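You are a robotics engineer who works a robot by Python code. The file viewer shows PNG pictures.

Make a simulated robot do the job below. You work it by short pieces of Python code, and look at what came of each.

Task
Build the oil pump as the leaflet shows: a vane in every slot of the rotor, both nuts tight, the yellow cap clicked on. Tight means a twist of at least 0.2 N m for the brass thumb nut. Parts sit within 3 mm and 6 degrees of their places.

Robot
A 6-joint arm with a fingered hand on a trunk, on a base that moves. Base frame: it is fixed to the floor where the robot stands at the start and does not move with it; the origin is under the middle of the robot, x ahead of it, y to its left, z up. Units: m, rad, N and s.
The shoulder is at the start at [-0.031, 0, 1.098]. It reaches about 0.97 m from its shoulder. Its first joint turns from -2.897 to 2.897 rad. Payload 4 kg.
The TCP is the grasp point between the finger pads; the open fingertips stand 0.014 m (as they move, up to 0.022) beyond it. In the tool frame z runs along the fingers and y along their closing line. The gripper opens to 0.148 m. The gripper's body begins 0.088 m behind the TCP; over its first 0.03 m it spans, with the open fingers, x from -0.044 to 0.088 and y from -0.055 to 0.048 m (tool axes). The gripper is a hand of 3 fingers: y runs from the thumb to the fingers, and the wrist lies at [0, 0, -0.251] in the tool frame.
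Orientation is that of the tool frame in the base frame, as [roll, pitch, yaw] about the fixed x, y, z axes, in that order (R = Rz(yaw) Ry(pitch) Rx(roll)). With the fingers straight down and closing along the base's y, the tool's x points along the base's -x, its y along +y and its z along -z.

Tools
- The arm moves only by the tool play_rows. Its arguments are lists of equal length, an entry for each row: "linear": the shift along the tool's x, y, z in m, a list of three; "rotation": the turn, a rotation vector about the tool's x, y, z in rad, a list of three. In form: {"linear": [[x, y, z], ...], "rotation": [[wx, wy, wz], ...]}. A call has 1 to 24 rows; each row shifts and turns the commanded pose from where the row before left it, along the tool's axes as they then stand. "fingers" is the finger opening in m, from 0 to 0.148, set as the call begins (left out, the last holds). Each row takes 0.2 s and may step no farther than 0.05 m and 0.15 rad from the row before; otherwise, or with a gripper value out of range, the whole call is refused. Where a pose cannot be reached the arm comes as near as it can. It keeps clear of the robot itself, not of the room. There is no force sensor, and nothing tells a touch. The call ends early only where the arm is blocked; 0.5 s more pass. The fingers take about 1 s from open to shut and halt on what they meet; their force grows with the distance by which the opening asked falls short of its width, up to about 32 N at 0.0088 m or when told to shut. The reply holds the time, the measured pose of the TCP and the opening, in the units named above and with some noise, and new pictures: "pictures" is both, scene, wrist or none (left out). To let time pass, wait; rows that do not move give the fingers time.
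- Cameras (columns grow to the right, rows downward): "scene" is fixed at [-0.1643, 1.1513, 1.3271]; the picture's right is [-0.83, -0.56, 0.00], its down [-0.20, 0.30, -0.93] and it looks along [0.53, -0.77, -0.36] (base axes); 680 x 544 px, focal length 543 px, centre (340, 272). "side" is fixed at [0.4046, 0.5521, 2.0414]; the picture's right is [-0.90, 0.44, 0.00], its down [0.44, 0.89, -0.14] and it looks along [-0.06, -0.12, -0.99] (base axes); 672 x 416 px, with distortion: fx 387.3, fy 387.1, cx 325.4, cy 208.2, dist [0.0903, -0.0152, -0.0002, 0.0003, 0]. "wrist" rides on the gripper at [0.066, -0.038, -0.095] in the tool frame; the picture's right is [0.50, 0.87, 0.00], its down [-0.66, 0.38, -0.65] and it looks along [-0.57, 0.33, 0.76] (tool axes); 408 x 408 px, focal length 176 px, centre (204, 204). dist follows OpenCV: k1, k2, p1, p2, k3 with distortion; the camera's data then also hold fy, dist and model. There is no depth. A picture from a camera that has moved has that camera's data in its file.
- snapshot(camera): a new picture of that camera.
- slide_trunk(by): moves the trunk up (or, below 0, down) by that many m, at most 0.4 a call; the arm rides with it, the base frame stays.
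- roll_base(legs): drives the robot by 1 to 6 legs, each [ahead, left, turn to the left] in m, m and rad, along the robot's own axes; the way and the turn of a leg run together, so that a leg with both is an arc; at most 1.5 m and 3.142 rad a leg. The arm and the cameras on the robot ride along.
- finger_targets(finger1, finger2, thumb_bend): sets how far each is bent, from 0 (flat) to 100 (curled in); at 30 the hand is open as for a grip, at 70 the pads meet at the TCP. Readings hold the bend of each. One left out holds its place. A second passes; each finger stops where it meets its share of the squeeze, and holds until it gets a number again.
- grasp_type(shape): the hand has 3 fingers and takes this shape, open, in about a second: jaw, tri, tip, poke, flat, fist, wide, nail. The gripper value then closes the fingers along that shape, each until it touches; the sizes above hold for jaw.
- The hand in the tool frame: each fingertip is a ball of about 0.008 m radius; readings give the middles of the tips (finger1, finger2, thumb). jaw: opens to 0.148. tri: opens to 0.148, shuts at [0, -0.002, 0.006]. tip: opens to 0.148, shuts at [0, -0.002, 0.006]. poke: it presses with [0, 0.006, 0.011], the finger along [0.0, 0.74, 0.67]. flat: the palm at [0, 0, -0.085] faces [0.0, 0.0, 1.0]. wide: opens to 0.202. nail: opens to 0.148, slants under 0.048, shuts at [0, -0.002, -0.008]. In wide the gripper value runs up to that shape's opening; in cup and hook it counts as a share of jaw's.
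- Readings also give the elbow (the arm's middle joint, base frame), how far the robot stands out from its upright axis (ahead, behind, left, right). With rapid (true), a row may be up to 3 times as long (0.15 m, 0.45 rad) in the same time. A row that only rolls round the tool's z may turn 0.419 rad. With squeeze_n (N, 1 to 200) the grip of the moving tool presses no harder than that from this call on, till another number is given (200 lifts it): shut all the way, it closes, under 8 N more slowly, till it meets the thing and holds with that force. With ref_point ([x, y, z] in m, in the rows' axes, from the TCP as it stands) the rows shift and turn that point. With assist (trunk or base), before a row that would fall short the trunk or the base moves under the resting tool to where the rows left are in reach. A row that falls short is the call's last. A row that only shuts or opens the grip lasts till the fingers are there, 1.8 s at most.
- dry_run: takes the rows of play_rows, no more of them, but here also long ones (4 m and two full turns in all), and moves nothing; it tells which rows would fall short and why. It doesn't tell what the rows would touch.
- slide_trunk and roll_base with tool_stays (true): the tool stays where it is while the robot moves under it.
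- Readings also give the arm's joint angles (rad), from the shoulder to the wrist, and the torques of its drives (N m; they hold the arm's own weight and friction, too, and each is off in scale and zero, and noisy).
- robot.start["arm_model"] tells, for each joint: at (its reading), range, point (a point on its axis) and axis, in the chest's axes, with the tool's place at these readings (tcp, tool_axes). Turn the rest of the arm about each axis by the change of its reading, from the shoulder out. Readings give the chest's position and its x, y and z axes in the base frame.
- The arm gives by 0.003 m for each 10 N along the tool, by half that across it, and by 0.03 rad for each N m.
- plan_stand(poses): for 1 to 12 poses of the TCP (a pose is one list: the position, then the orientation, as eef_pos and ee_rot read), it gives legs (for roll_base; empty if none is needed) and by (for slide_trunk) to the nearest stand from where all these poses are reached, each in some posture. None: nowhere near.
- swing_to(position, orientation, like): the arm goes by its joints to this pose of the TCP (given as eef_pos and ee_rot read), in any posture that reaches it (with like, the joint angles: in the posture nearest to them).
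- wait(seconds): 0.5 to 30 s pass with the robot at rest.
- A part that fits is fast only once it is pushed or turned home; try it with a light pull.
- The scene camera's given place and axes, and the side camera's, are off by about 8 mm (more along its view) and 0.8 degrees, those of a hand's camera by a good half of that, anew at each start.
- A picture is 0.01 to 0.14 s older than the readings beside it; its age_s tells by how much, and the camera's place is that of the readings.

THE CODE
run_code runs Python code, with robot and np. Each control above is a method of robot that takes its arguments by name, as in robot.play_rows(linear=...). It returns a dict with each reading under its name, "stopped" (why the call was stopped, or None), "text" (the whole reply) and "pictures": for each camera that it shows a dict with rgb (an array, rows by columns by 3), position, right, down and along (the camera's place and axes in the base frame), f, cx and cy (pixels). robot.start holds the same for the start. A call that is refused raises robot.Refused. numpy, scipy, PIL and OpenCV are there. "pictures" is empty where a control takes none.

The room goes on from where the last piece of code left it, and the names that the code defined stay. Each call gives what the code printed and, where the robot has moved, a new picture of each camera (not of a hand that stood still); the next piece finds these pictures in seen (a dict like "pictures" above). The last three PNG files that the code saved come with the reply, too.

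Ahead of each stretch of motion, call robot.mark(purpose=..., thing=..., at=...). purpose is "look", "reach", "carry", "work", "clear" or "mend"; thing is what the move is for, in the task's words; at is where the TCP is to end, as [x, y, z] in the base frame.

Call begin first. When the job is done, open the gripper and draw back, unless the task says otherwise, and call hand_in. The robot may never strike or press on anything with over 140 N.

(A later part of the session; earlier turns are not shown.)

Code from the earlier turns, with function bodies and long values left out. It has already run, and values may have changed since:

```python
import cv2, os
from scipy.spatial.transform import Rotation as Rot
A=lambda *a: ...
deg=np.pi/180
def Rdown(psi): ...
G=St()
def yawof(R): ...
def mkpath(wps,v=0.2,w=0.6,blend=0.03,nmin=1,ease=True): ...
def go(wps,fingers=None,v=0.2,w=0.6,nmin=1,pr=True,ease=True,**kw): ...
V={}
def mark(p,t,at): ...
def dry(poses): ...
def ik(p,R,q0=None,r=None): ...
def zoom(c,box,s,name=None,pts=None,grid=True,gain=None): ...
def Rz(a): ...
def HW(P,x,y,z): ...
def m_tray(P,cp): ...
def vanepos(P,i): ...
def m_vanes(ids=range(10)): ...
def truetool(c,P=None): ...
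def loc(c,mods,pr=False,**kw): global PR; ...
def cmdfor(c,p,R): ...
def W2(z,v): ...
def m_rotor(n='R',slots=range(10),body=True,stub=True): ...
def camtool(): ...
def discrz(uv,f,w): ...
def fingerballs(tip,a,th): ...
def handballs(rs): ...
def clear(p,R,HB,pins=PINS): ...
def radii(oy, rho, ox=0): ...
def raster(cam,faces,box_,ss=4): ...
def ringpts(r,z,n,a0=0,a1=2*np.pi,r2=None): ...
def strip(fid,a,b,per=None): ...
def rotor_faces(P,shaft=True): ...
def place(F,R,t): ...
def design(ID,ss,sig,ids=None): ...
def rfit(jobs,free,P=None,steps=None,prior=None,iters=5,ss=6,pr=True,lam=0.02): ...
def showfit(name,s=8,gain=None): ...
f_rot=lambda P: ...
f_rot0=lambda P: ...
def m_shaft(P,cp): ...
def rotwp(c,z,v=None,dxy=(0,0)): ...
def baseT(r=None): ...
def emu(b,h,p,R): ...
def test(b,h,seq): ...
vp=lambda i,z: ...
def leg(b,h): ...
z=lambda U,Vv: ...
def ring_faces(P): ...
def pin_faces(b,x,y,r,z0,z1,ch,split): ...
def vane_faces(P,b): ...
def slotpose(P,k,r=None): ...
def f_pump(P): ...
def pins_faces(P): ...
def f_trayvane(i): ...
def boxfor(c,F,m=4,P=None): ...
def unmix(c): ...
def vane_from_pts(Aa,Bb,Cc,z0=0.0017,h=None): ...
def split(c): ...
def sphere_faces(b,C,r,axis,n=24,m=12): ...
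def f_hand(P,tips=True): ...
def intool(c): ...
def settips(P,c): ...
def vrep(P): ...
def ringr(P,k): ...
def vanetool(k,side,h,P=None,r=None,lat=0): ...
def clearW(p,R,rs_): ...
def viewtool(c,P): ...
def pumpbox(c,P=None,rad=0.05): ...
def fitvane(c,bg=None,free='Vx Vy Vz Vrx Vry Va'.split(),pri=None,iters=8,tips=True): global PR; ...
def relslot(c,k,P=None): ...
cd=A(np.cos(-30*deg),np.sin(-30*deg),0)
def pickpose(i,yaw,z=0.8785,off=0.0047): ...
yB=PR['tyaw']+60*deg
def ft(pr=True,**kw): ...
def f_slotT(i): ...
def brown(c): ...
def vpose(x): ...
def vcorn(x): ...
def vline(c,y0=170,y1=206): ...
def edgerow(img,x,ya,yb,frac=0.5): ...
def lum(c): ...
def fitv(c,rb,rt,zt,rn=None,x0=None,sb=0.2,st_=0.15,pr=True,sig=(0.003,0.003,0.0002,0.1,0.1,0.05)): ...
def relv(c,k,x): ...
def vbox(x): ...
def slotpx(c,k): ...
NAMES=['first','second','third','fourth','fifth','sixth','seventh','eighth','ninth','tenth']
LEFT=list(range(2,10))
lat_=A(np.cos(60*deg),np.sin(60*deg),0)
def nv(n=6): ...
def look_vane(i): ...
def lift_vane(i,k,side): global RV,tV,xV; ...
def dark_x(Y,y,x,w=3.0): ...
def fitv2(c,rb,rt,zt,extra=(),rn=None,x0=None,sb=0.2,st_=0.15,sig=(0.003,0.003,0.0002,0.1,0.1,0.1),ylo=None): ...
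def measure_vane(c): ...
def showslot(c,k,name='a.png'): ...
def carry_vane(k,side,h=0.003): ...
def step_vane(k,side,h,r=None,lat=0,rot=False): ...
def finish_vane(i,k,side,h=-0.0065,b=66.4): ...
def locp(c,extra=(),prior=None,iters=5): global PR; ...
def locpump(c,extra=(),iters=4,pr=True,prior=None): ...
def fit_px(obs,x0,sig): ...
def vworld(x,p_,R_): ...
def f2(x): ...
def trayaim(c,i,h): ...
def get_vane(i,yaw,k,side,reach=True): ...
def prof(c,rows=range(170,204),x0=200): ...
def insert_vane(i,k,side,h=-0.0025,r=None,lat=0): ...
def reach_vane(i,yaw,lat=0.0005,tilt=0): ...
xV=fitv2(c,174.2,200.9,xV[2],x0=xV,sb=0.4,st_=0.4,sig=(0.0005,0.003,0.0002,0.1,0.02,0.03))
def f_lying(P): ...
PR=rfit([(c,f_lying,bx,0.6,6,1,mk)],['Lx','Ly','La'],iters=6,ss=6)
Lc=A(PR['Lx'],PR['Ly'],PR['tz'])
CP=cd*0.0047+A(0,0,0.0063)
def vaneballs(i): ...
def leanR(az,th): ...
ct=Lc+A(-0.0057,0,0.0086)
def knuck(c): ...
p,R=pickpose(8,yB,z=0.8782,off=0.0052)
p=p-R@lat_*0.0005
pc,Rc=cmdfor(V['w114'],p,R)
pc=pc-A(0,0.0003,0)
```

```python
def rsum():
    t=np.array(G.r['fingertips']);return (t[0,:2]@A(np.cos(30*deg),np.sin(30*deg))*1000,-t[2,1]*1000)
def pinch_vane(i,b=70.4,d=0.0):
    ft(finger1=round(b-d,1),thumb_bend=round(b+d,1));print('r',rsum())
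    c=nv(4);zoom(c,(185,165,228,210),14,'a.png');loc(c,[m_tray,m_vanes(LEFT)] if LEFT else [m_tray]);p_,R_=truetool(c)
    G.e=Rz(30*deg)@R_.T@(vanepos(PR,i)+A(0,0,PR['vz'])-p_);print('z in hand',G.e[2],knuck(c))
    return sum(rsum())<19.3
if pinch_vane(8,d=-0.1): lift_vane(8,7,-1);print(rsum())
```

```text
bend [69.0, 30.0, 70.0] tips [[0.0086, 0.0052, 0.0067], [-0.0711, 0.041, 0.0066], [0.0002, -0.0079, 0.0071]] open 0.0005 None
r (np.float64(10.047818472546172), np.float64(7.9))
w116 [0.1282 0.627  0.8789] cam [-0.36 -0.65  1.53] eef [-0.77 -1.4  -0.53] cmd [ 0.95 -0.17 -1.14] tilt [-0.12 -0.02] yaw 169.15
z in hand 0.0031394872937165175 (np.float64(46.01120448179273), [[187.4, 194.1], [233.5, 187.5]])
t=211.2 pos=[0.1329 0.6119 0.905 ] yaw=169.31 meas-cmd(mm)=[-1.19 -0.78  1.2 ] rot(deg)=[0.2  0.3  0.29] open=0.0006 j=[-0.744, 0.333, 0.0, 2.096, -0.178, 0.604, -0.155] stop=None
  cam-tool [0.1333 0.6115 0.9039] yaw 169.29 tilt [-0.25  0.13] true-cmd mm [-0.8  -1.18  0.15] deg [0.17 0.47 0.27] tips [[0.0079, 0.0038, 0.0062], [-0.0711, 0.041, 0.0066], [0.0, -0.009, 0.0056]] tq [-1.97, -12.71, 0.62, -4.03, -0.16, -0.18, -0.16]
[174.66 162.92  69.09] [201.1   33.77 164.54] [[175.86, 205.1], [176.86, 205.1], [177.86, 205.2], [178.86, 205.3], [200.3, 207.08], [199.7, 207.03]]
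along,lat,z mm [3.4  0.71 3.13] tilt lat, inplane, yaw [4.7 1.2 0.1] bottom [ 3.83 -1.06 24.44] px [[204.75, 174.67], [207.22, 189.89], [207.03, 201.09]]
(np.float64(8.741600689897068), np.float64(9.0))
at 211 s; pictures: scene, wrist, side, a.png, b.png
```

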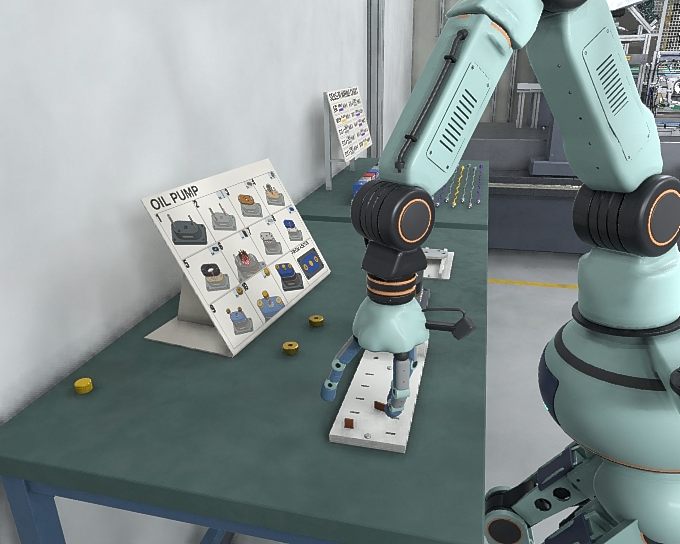

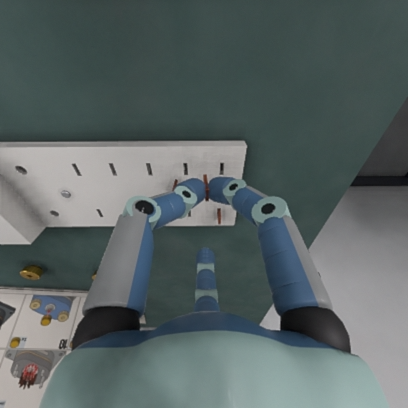

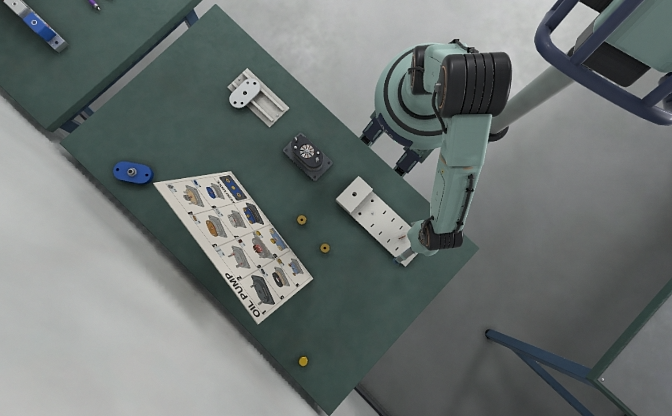

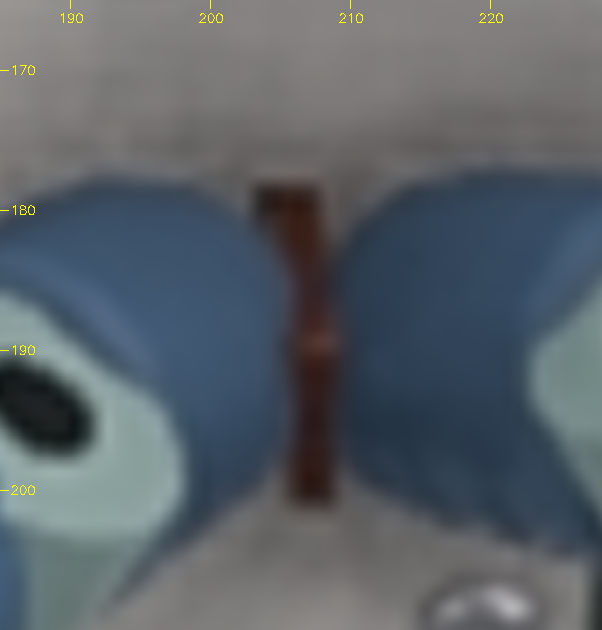

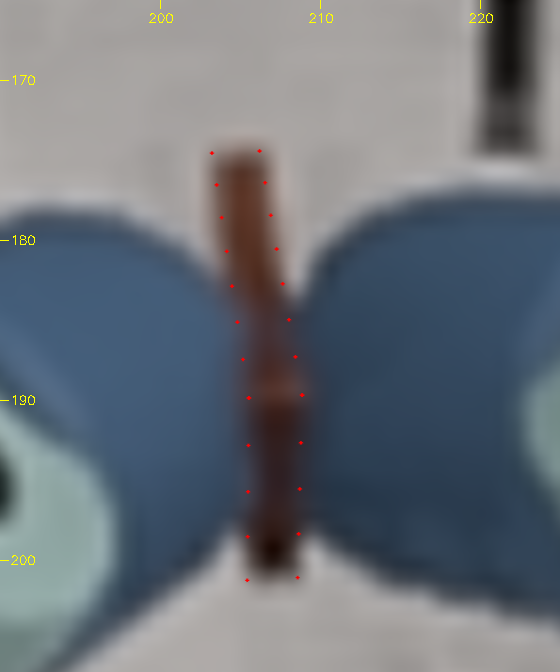

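```python
G.off=A(0.002,0.0,-0.0013)
c=carry_vane(7,-1,h=0.0028)
zoom(c,(193,166,219,206),20,'b.png',gain=(0,130));print(rsum())
```

```text
[0.3212 0.2307 0.946 ] 151.71389783625918 [1.0274 4.7748] clear [np.float64(4.7), np.float64(4.0), np.float64(3.4)]
t=214.5 pos=[0.3205 0.2316 0.9461] yaw=152.12 meas-cmd(mm)=[ 1.28  0.87 -1.17] rot(deg)=[0.05 0.63 0.41] open=0.0005 j=[0.445, 0.161, 0.0, 2.176, 0.241, 0.681, -1.37] stop=None
  cam-tool [0.3202 0.2307 0.9465] yaw 152.14 tilt [0.43 4.91] true-cmd mm [ 1.   -0.07 -0.72] deg [0.13 0.56 0.43] tips [[0.0079, 0.0038, 0.0062], [-0.0711, 0.041, 0.0066], [0.0, -0.009, 0.0056]] tq [-0.01, -11.71, 0.66, -3.9, -0.12, -0.3, -0.11]
w118_0=-0.00016(0.02) w118_1=0.00067(0.02) w118_2=0.00013(0.04) Ra=1.91032(1.04) rms [8.0] it 3
pump-flange fix mm [ 0.08 -0.1  -0.24]
w118 [0.3208 0.2305 0.9469] cam [-0.6   0.16 -0.33] eef [-0.32  1.09 -0.78] cmd [-1.59  0.23  0.39] tilt [0.43 4.91] yaw 152.15
slot 7 (r 9.1..21.1): lower [ 8.72 -0.2   3.81] [20.14 -0.08  3.69] upper [ 8.92 -0.25 25.19] [20.35 -0.13 25.08]
(np.float64(8.741600689897068), np.float64(9.0))
at 215 s; pictures: scene, wrist, side, a.png, b.png
```

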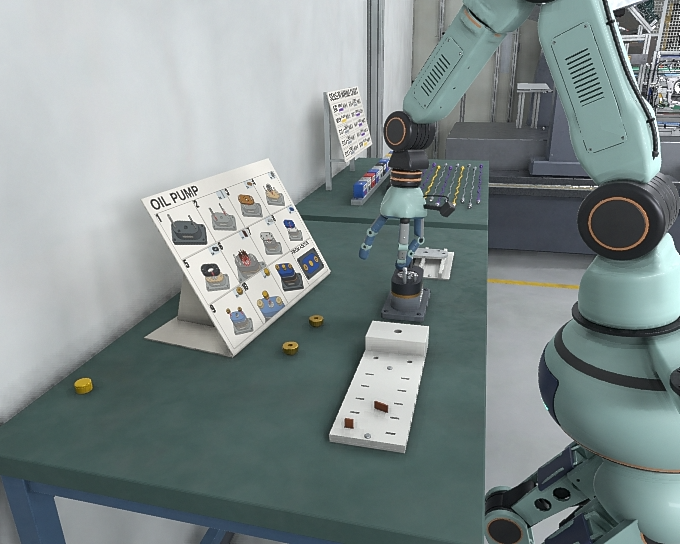

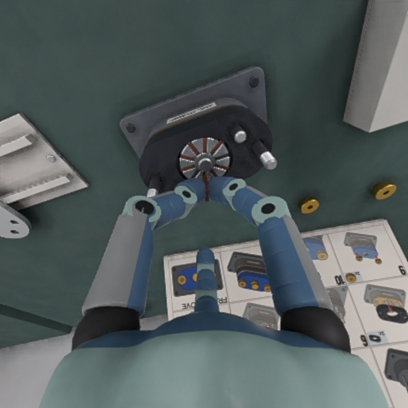

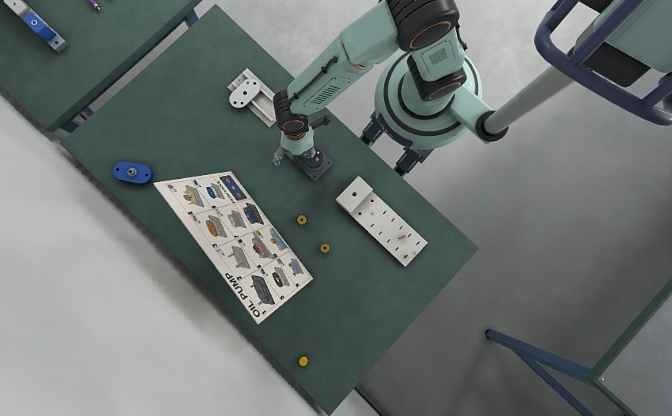

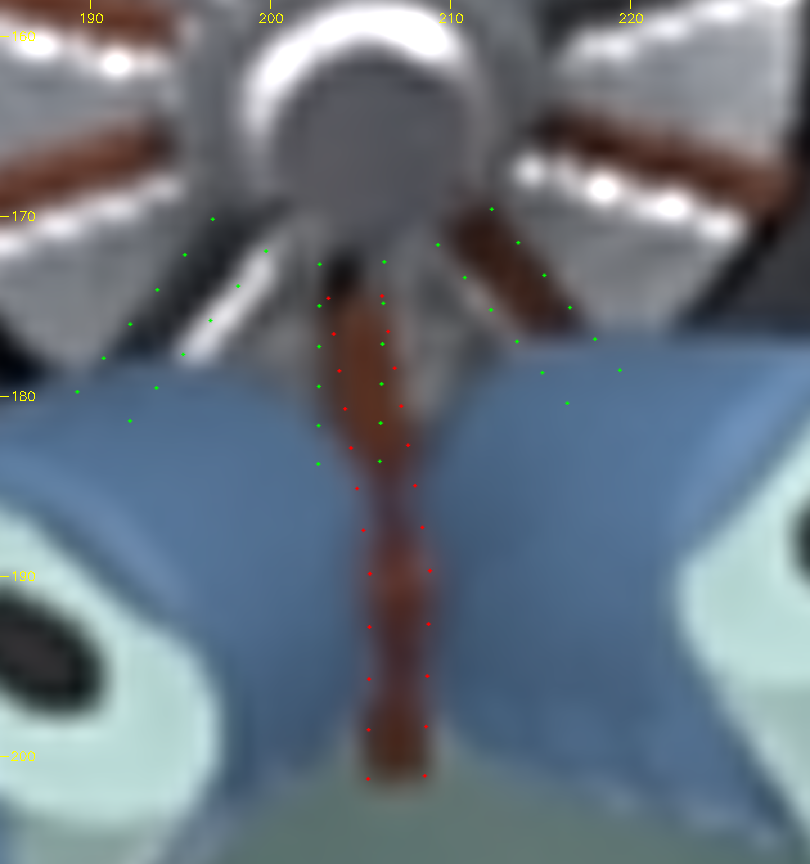

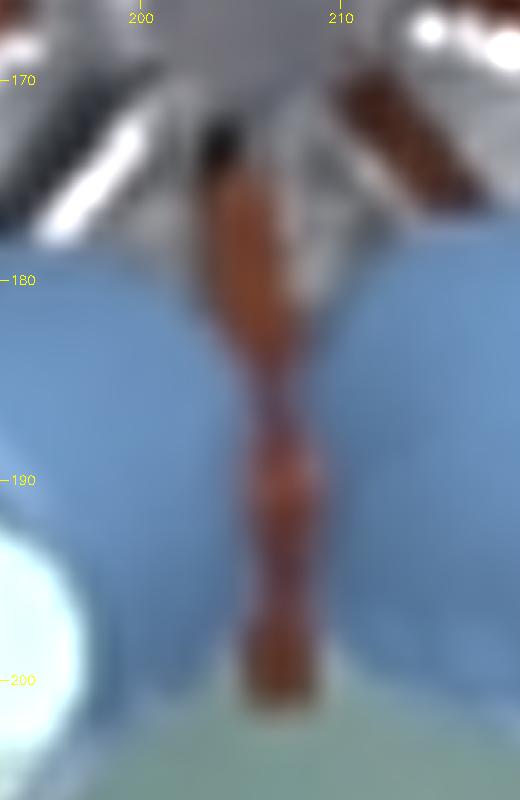

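```python
o=step_vane(7,-1,0.0007,r=0.01505,lat=-0.0001)
```

```text
move [ 0.62  0.05 -3.05]
t=215.4 pos=[0.3223 0.2315 0.9442] yaw=152.12 meas-cmd(mm)=[ 2.46  0.72 -0.02] rot(deg)=[0.05 0.63 0.41] open=0.0005 j=[0.445, 0.168, 0.0, 2.176, 0.243, 0.674, -1.372] stop=None
  cam-tool [0.3211 0.2296 0.9431] yaw 152.06 tilt [0.37 4.84] true-cmd mm [ 1.29 -1.14 -1.17] deg [0.06 0.63 0.35] tips [[0.0079, 0.0038, 0.0062], [-0.0711, 0.041, 0.0066], [0.0, -0.009, 0.0056]] tq [0.62, -11.45, 0.67, -3.88, -0.08, -0.2, -0.2]
w119_0=0.00071(0.01) w119_1=0.00130(0.01) w119_2=-0.00031(0.04) rms [8.4] it 2
pump-flange fix mm [ 0.02 -0.04 -0.19]
w119 [0.3219 0.2303 0.9442] cam [-0.75 -0.65 -1.15] eef [ 0.42  1.21 -0.  ] cmd [-2.04  0.49  0.01] tilt [0.37 4.84] yaw 152.06
slot 7 (r 9.1..21.1): lower [ 9.75 -0.45  1.14] [21.17 -0.35  1.01] upper [ 9.99 -0.48 22.53] [21.41 -0.38 22.4 ]
at 215 s; pictures: scene, wrist, side, a.png
```

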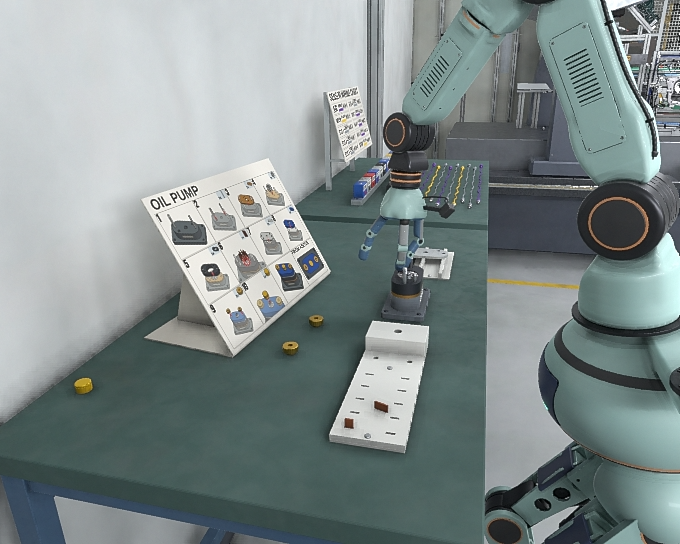

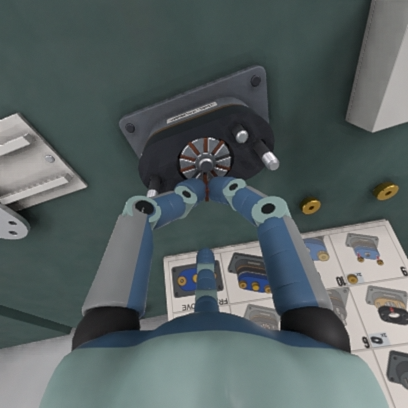

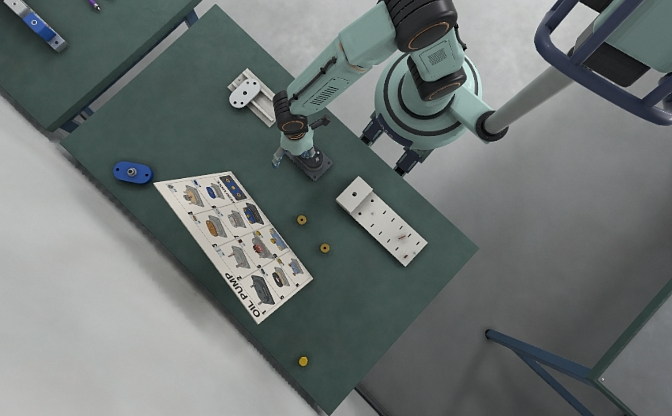

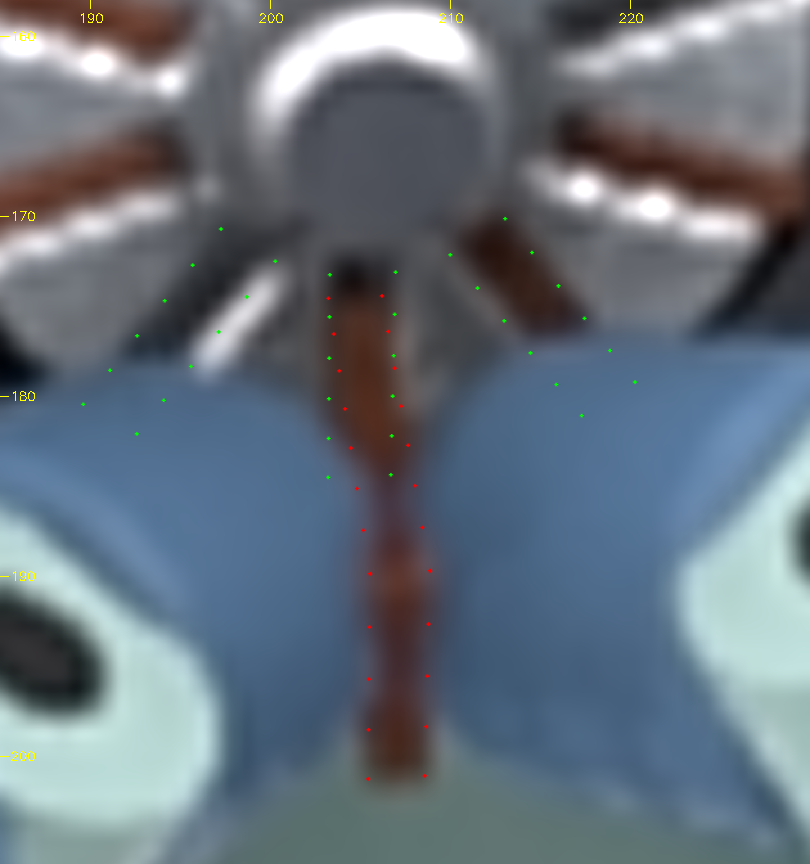

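```python
o=insert_vane(8,7,-1,r=0.0151,lat=-0.0001)
```

```text
move [-0.37  0.29 -3.58]
t=216.2 pos=[0.3194 0.2313 0.9402] yaw=152.12 meas-cmd(mm)=[-0.07  0.22 -0.44] rot(deg)=[0.05 0.63 0.41] open=0.0005 j=[0.443, 0.175, 0.0, 2.182, 0.246, 0.661, -1.375] stop=None
  cam-tool [0.3213 0.2297 0.94  ] yaw 152.09 tilt [0.4  4.78] true-cmd mm [ 1.8  -1.4  -0.66] deg [-0.    0.6   0.39] tips [[0.0079, 0.0038, 0.0062], [-0.0711, 0.041, 0.0066], [0.0, -0.009, 0.0056]] tq [0.2, -11.23, 0.54, -3.89, -0.08, -0.3, -0.16]
w120_0=0.00086(0.01) w120_1=0.00016(0.01) w120_2=-0.00031(0.04) rms [8.3] it 2
pump-flange fix mm [ 0.01 -0.17 -0.19]
w120 [0.3212 0.2305 0.9404] cam [ 0.11 -0.83 -0.41] eef [-1.76  0.79 -0.19] cmd [-1.68  0.57  0.25] tilt [0.4  4.78] yaw 152.09
slot 7 (r 9.1..21.1): lower [ 9.04 -0.25 -2.68] [20.46 -0.14 -2.8 ] upper [ 9.27 -0.25 18.71] [20.69 -0.15 18.59]
at 216 s; pictures: scene, wrist, side, a.png
```

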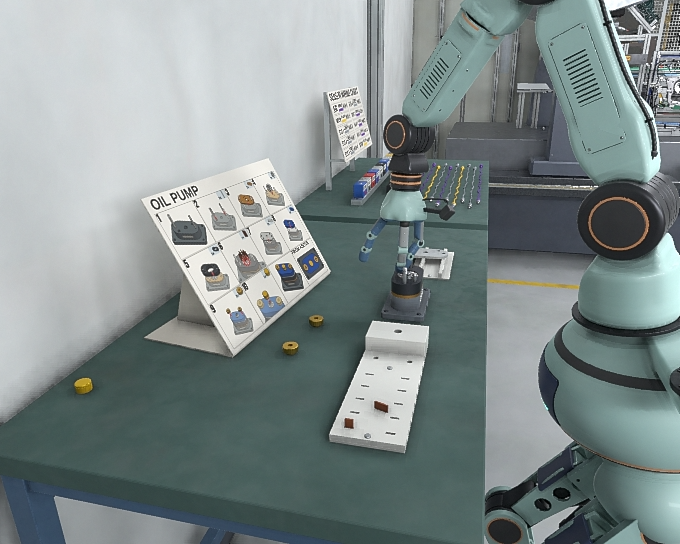

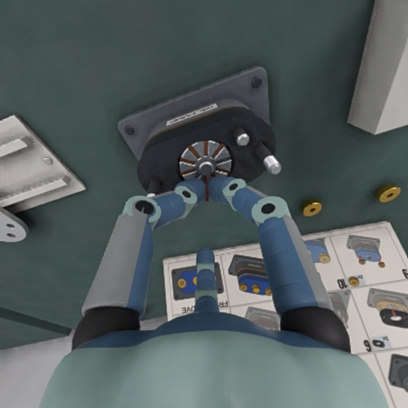

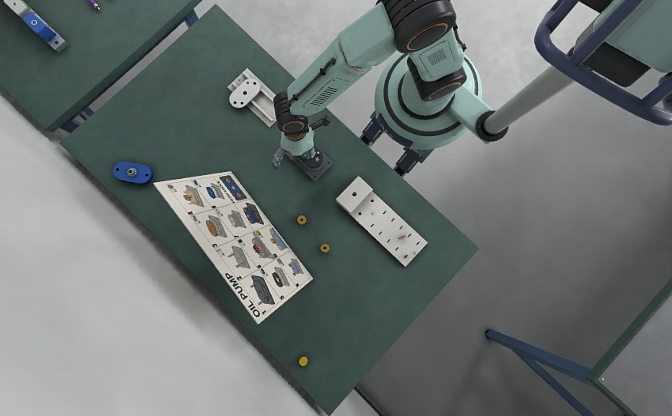

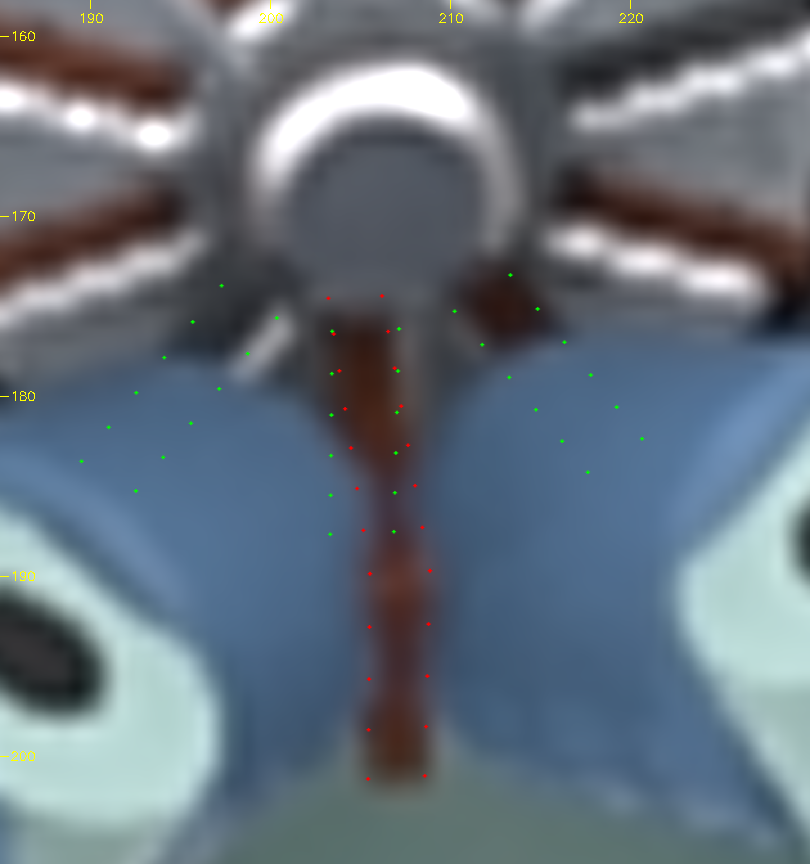

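```python
finish_vane(8,7,-1,h=-0.0062)
```

```text
t=216.9 pos=[0.3217 0.2323 0.9351] yaw=152.12 meas-cmd(mm)=[ 1.9   1.02 -2.08] rot(deg)=[0.05 0.63 0.41] open=0.0005 j=[0.443, 0.182, 0.0, 2.183, 0.25, 0.653, -1.379] stop=None
  cam-tool [0.3198 0.2305 0.937 ] yaw 152.12 tilt [0.39 4.77] true-cmd mm [ 0.05 -0.77 -0.22] deg [-0.01  0.61  0.42] tips [[0.0079, 0.0038, 0.0062], [-0.0711, 0.041, 0.0066], [0.0, -0.009, 0.0056]] tq [0.33, -11.15, 0.62, -3.66, -0.05, -0.3, -0.21]
bend [66.0, 30.0, 66.0] tips [[0.0133, 0.0075, 0.0056], [-0.0711, 0.041, 0.0066], [0.0003, -0.0156, 0.0064]] open 0.0115 None
at 218 s; pictures: scene, wrist, side, a.png
```

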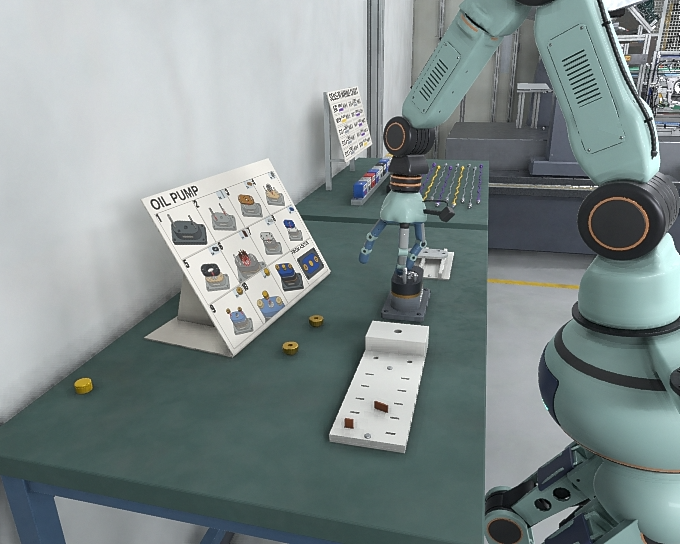

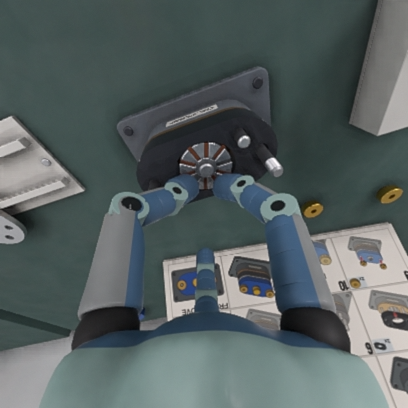

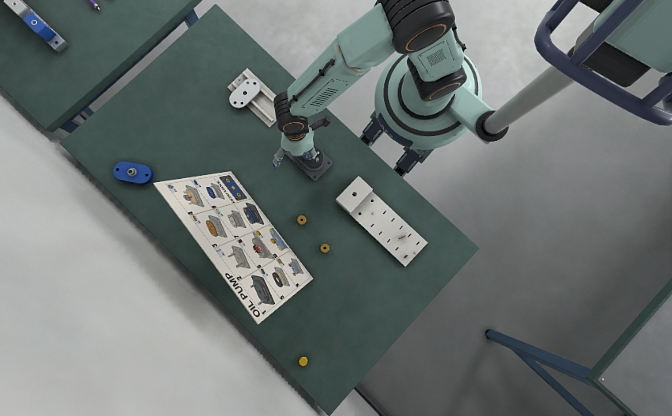

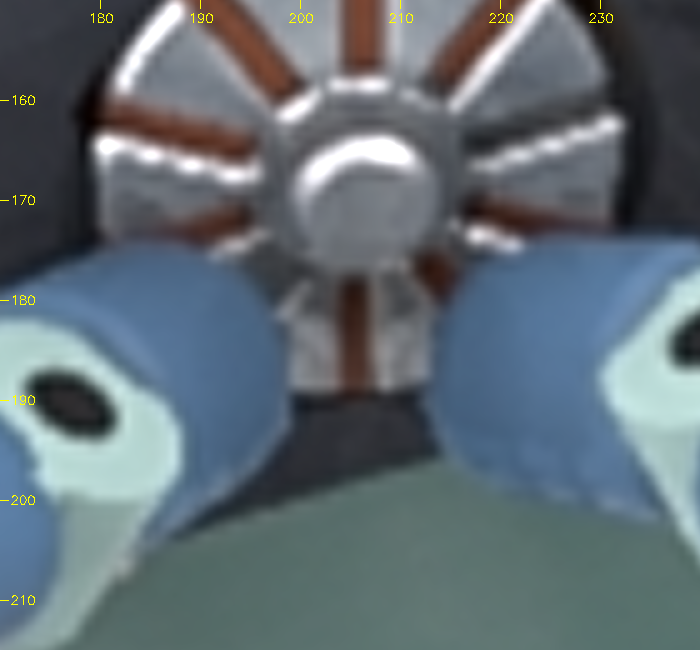

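```python
G.offT=A(-0.0012,-0.0002,0.0002)
reach_vane(9,yB)
if abs(G.x0[1]-0.0005)<0.0016 and abs(G.x0[0]-0.0052)<0.0016 and 0.0015<G.e[2]<0.0033:
    if pinch_vane(9): lift_vane(9,6,-1);print(rsum())
```

```text
t=221.3 pos=[0.1816 0.6447 0.8781] yaw=169.60 meas-cmd(mm)=[-1.95 -0.57 -0.1 ] rot(deg)=[0.03 0.34 0.23] open=0.0115 j=[-0.679, 0.476, 0.0, 1.915, -0.155, 0.637, -0.248] stop=None
  cam-tool [0.1823 0.6447 0.8788] yaw 169.58 tilt [-0.25  0.  ] true-cmd mm [-1.28 -0.53  0.59] deg [0.   0.25 0.21] tips [[0.0125, 0.0079, 0.0061], [-0.0711, 0.041, 0.0066], [0.0001, -0.0152, 0.0057]] tq [-1.54, -16.22, 0.67, -3.67, -0.13, -0.31, -0.21]
w122 [0.1824 0.6454 0.879 ] cam [-0.09 -0.62 -0.2 ] eef [-0.75 -0.66 -0.89] cmd [ 1.19 -0.09 -0.79] tilt [-0.26  0.02] yaw 169.58
vane top in hand (along,lat,z) [5.49 0.25 3.21]
along,lat,z mm [4.64 0.25 3.28] tilt lat, inplane, yaw [-0.2  0.2  0.3] bottom (along,lat,z) [ 4.72  0.33 24.67] px [[206.4, 173.56], [206.64, 188.36], [206.44, 199.85]]
bend [68.0, 30.0, 70.0] tips [[0.0092, 0.0055, 0.0073], [-0.0711, 0.041, 0.0066], [0.0003, -0.0078, 0.0074]] open 0.0012 None
r (np.float64(10.717433714816835), np.float64(7.8))
w123 [0.1824 0.6451 0.8796] cam [ 0.57 -0.16 -0.91] eef [-0.16  0.42 -0.62] cmd [ 1.19  0.19 -1.42] tilt [-0.27  0.11] yaw 169.59
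z in hand 0.0038372037167484848 (np.float64(46.95555555555555), [[188.1, 194.5], [235.1, 187.1]])
t=224.3 pos=[0.1627 0.6225 0.9051] yaw=169.60 meas-cmd(mm)=[-1.29  0.01  0.9 ] rot(deg)=[0.1  0.33 0.23] open=0.0003 j=[-0.695, 0.372, 0.0, 2.014, -0.157, 0.644, -0.232] stop=None
  cam-tool [0.1627 0.622  0.9046] yaw 169.60 tilt [-0.29  0.1 ] true-cmd mm [-1.31 -0.47  0.38] deg [0.1  0.29 0.23] tips [[0.008, 0.0039, 0.0067], [-0.0711, 0.041, 0.0066], [-0.0009, -0.0093, 0.0054]] tq [-1.62, -14.15, 0.48, -4.07, -0.08, -0.17, -0.19]
[172.92 159.48  68.84] [199.33  66.54 168.93] [[174.12, 204.06], [175.12, 204.06], [176.12, 204.16], [177.12, 204.21]]
along,lat,z mm [4.61 0.09 3.84] tilt lat, inplane, yaw [ 5.5  1.4 -0.4] bottom [ 5.14 -1.95 25.12] px [[203.65, 172.92], [206.35, 188.06], [206.31, 199.33]]
(np.float64(8.87820323027551), np.float64(9.299999999999999))
at 224 s; pictures: scene, wrist, side, a.png, b.png
```

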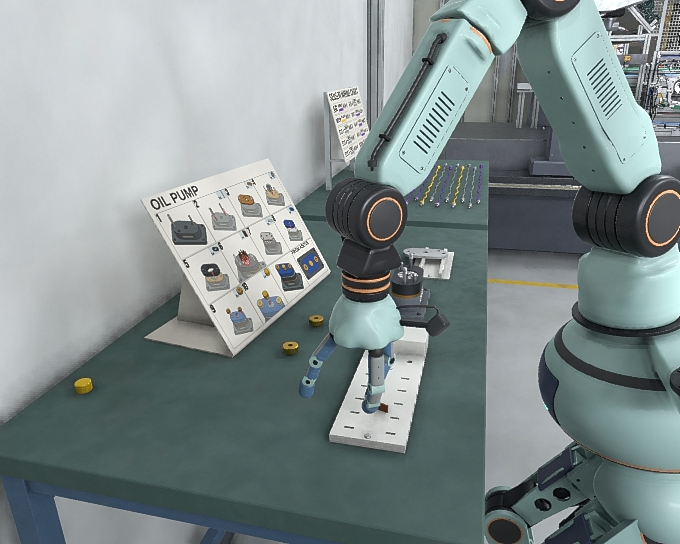

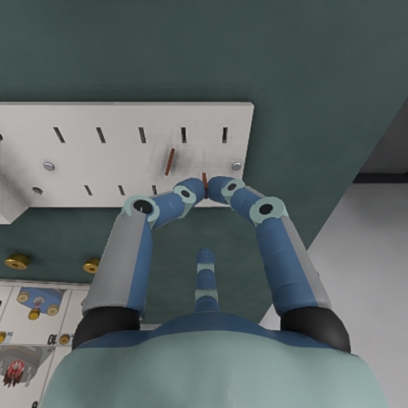

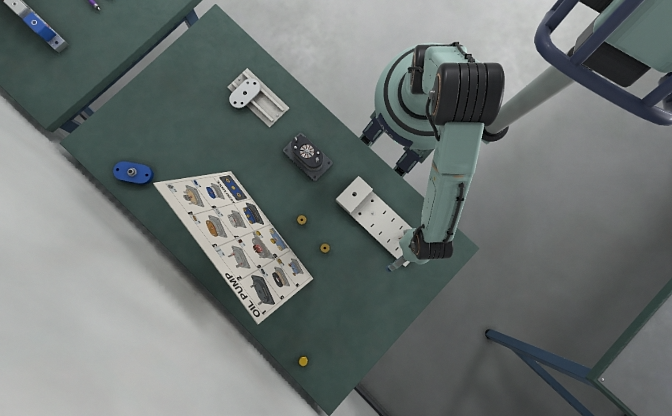

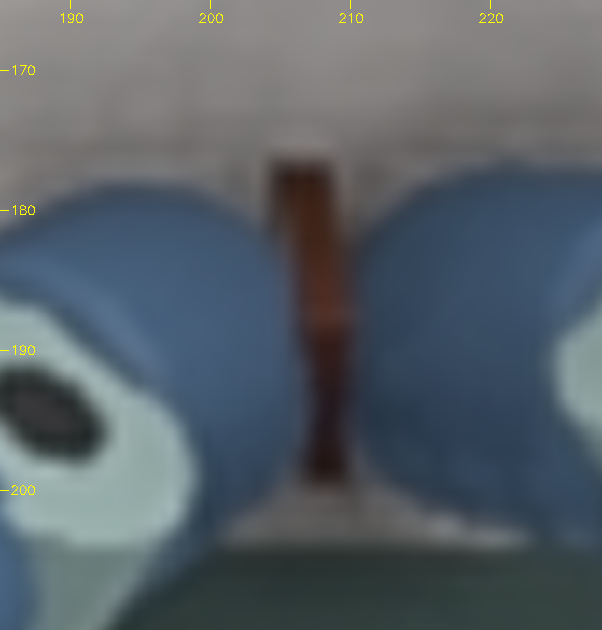

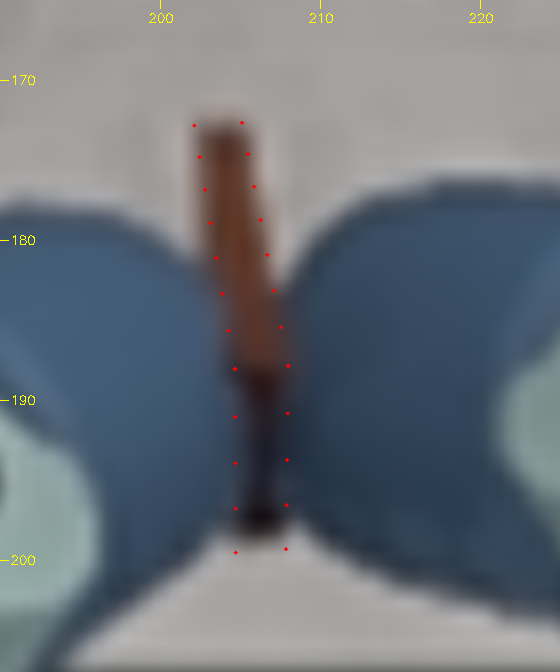

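```python
G.off=A(0.0019,0.0,-0.0008)
c=carry_vane(6,-1,h=0.003)
zoom(c,(193,166,219,206),20,'b.png',gain=(0,130));print(rsum())
```

```text
[0.3191 0.2193 0.947 ] 115.15466878620991 [4.2998 3.6587] clear [np.float64(7.5), np.float64(9.7), np.float64(11.6)]
t=227.6 pos=[0.3174 0.2183 0.9478] yaw=115.62 meas-cmd(mm)=[ 0.19 -1.04  0.04] rot(deg)=[0.19 0.26 0.47] open=0.0002 j=[0.471, 0.126, 0.0, 2.232, 0.258, 0.599, -0.778] stop=None
  cam-tool [0.3176 0.2184 0.9476] yaw 115.61 tilt [4.03 3.78] true-cmd mm [ 0.35 -0.9  -0.16] deg [0.09 0.25 0.47] tips [[0.008, 0.0039, 0.0067], [-0.0711, 0.041, 0.0066], [-0.0009, -0.0093, 0.0054]] tq [0.09, -10.91, 0.5, -3.83, -0.19, -0.35, -0.12]
w125_0=0.00050(0.01) w125_1=0.00019(0.02) w125_2=0.00056(0.04) Ra=1.90571(1.00) rms [8.8] it 3
pump-flange fix mm [ 0.02 -0.07  0.04]
w125 [0.3183 0.2186 0.9474] cam [-0.72 -0.14  0.24] eef [-0.88 -0.29  0.44] cmd [-1.07  0.76  0.4 ] tilt [4.03 3.78] yaw 115.61
slot 6 (r 9.1..22.2): lower [ 9.58 -1.16  3.44] [21.   -1.02  3.39] upper [ 9.67 -1.14 24.83] [21.09 -0.99 24.78]
(np.float64(8.87820323027551), np.float64(9.299999999999999))
at 228 s; pictures: scene, wrist, side, a.png, b.png
```

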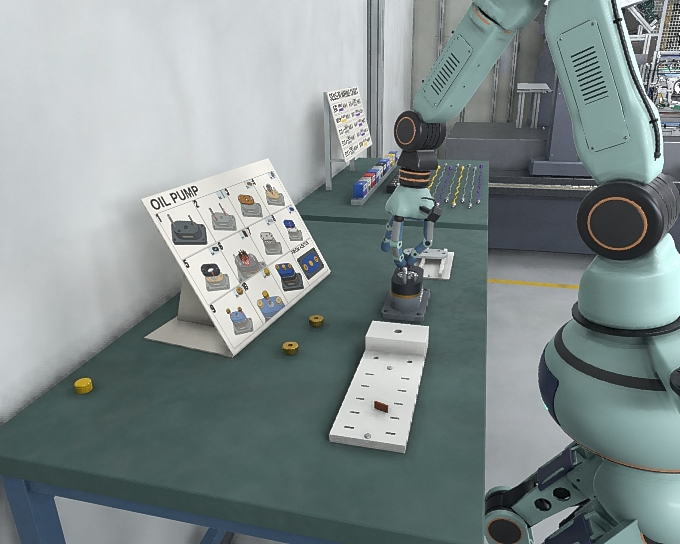

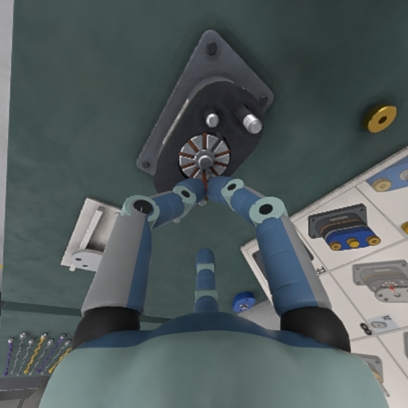

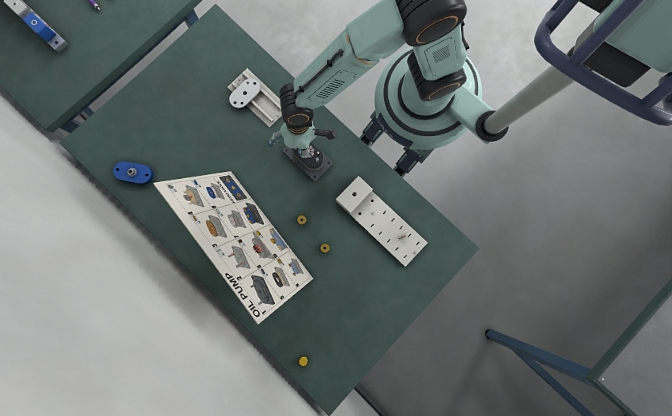

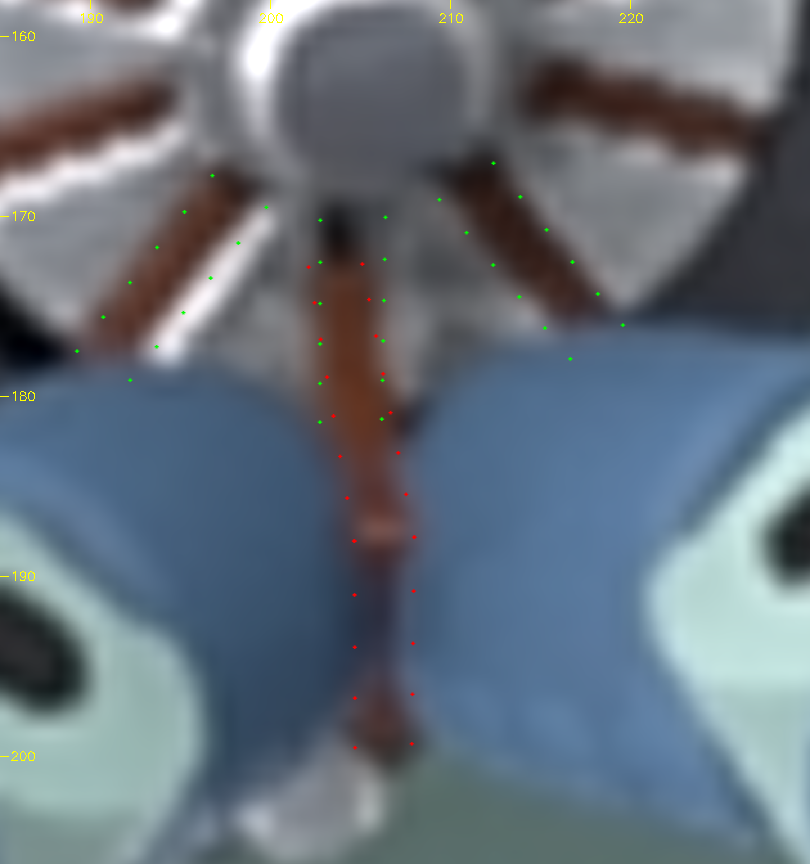

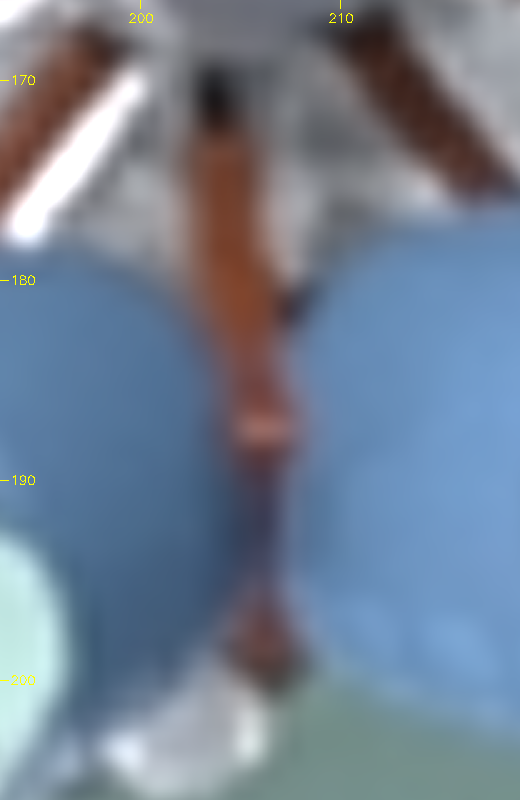

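```python
xV[2]+=0.0004;xV[3]-=0.8*deg;tV,RV=vpose(xV)
o=step_vane(6,-1,0.0008,r=0.0156)
```

```text
move [ 0.68  0.44 -2.22]
t=228.3 pos=[0.3183 0.2202 0.9449] yaw=115.62 meas-cmd(mm)=[ 0.41  0.41 -0.64] rot(deg)=[0.19 0.26 0.47] open=0.0002 j=[0.468, 0.131, 0.0, 2.232, 0.26, 0.593, -0.778] stop=None
  cam-tool [0.3188 0.2191 0.9451] yaw 115.63 tilt [4.04 3.83] true-cmd mm [ 0.9  -0.65 -0.45] deg [0.13 0.23 0.48] tips [[0.008, 0.0039, 0.0067], [-0.0711, 0.041, 0.0066], [-0.0009, -0.0093, 0.0054]] tq [0.12, -10.32, 0.72, -4.32, -0.09, -0.32, -0.12]
w126_0=0.00020(0.01) w126_1=0.00024(0.02) w126_2=-0.00005(0.04) rms [8.5] it 2
pump-flange fix mm [0.11 0.03 0.05]
w126 [0.319  0.2192 0.9453] cam [-0.21 -0.06 -0.21] eef [-0.71  1.   -0.41] cmd [-1.12  0.58  0.24] tilt [4.04 3.83] yaw 115.63
slot 6 (r 9.1..22.2): lower [9.82 0.11 0.99] [21.24  0.26  0.94] upper [ 9.92 -0.18 22.38] [21.35 -0.03 22.33]
at 228 s; pictures: scene, wrist, side, a.png
```

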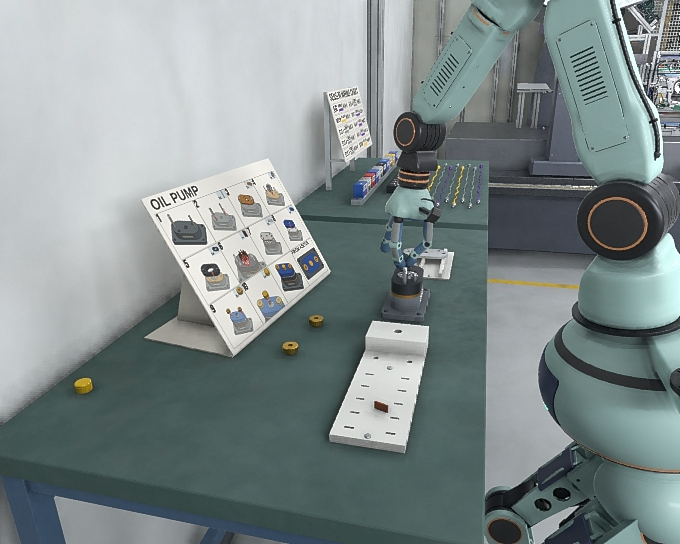

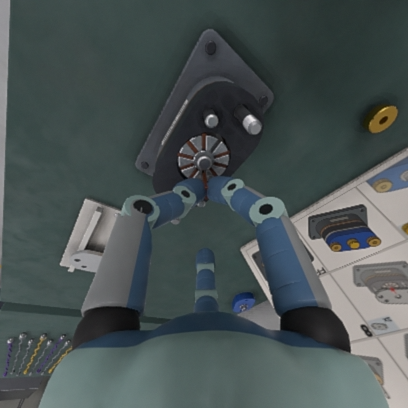

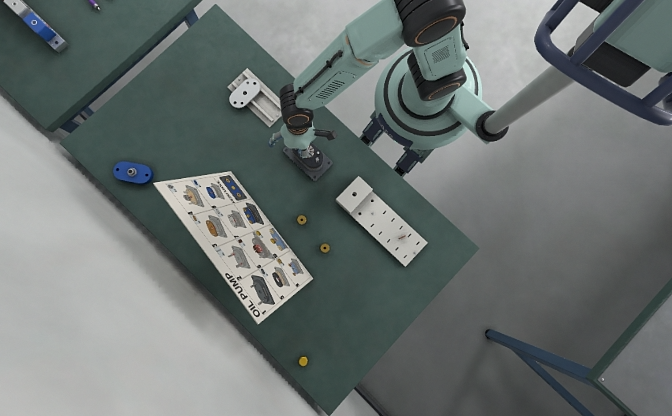

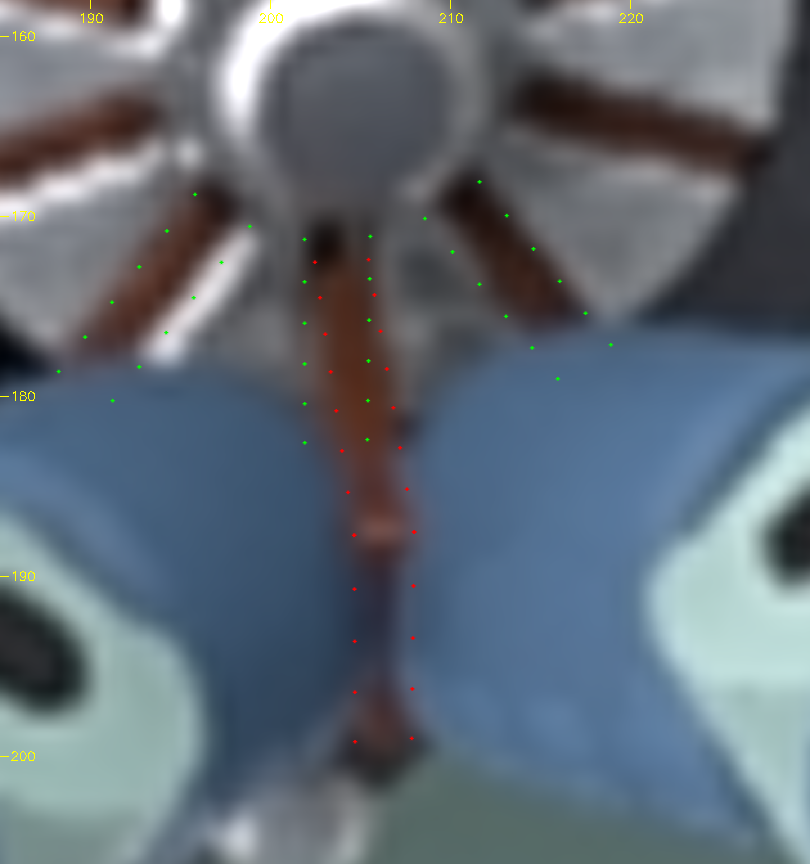

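```python
o=insert_vane(9,6,-1,r=0.0156)
```

```text
move [-0.05 -0.19 -3.47]
t=229.1 pos=[0.3182 0.2194 0.9419] yaw=115.74 meas-cmd(mm)=[ 0.36 -0.19 -0.17] rot(deg)=[0.06 0.26 0.59] open=0.0002 j=[0.468, 0.14, 0.0, 2.234, 0.264, 0.583, -0.782] stop=None
  cam-tool [0.319  0.2192 0.9418] yaw 115.68 tilt [4.01 3.81] true-cmd mm [ 1.14 -0.43 -0.3 ] deg [0.11 0.26 0.53] tips [[0.008, 0.0039, 0.0067], [-0.0711, 0.041, 0.0066], [-0.0009, -0.0093, 0.0054]] tq [0.16, -10.54, 0.52, -3.78, -0.06, -0.33, -0.16]
w127_0=0.00043(0.01) w127_1=-0.00001(0.02) w127_2=0.00016(0.04) rms [8.8] it 1
pump-flange fix mm [ 0.03  0.03 -0.02]
w127 [0.3193 0.2195 0.9417] cam [-0.33 -0.31  0.08] eef [-1.11 -0.07  0.21] cmd [-1.48  0.12  0.38] tilt [4.01 3.81] yaw 115.68
slot 6 (r 9.1..22.2): lower [ 9.91  0.49 -2.62] [21.33  0.65 -2.67] upper [10.02  0.21 18.77] [21.44  0.37 18.71]
at 229 s; pictures: scene, wrist, side, a.png
```

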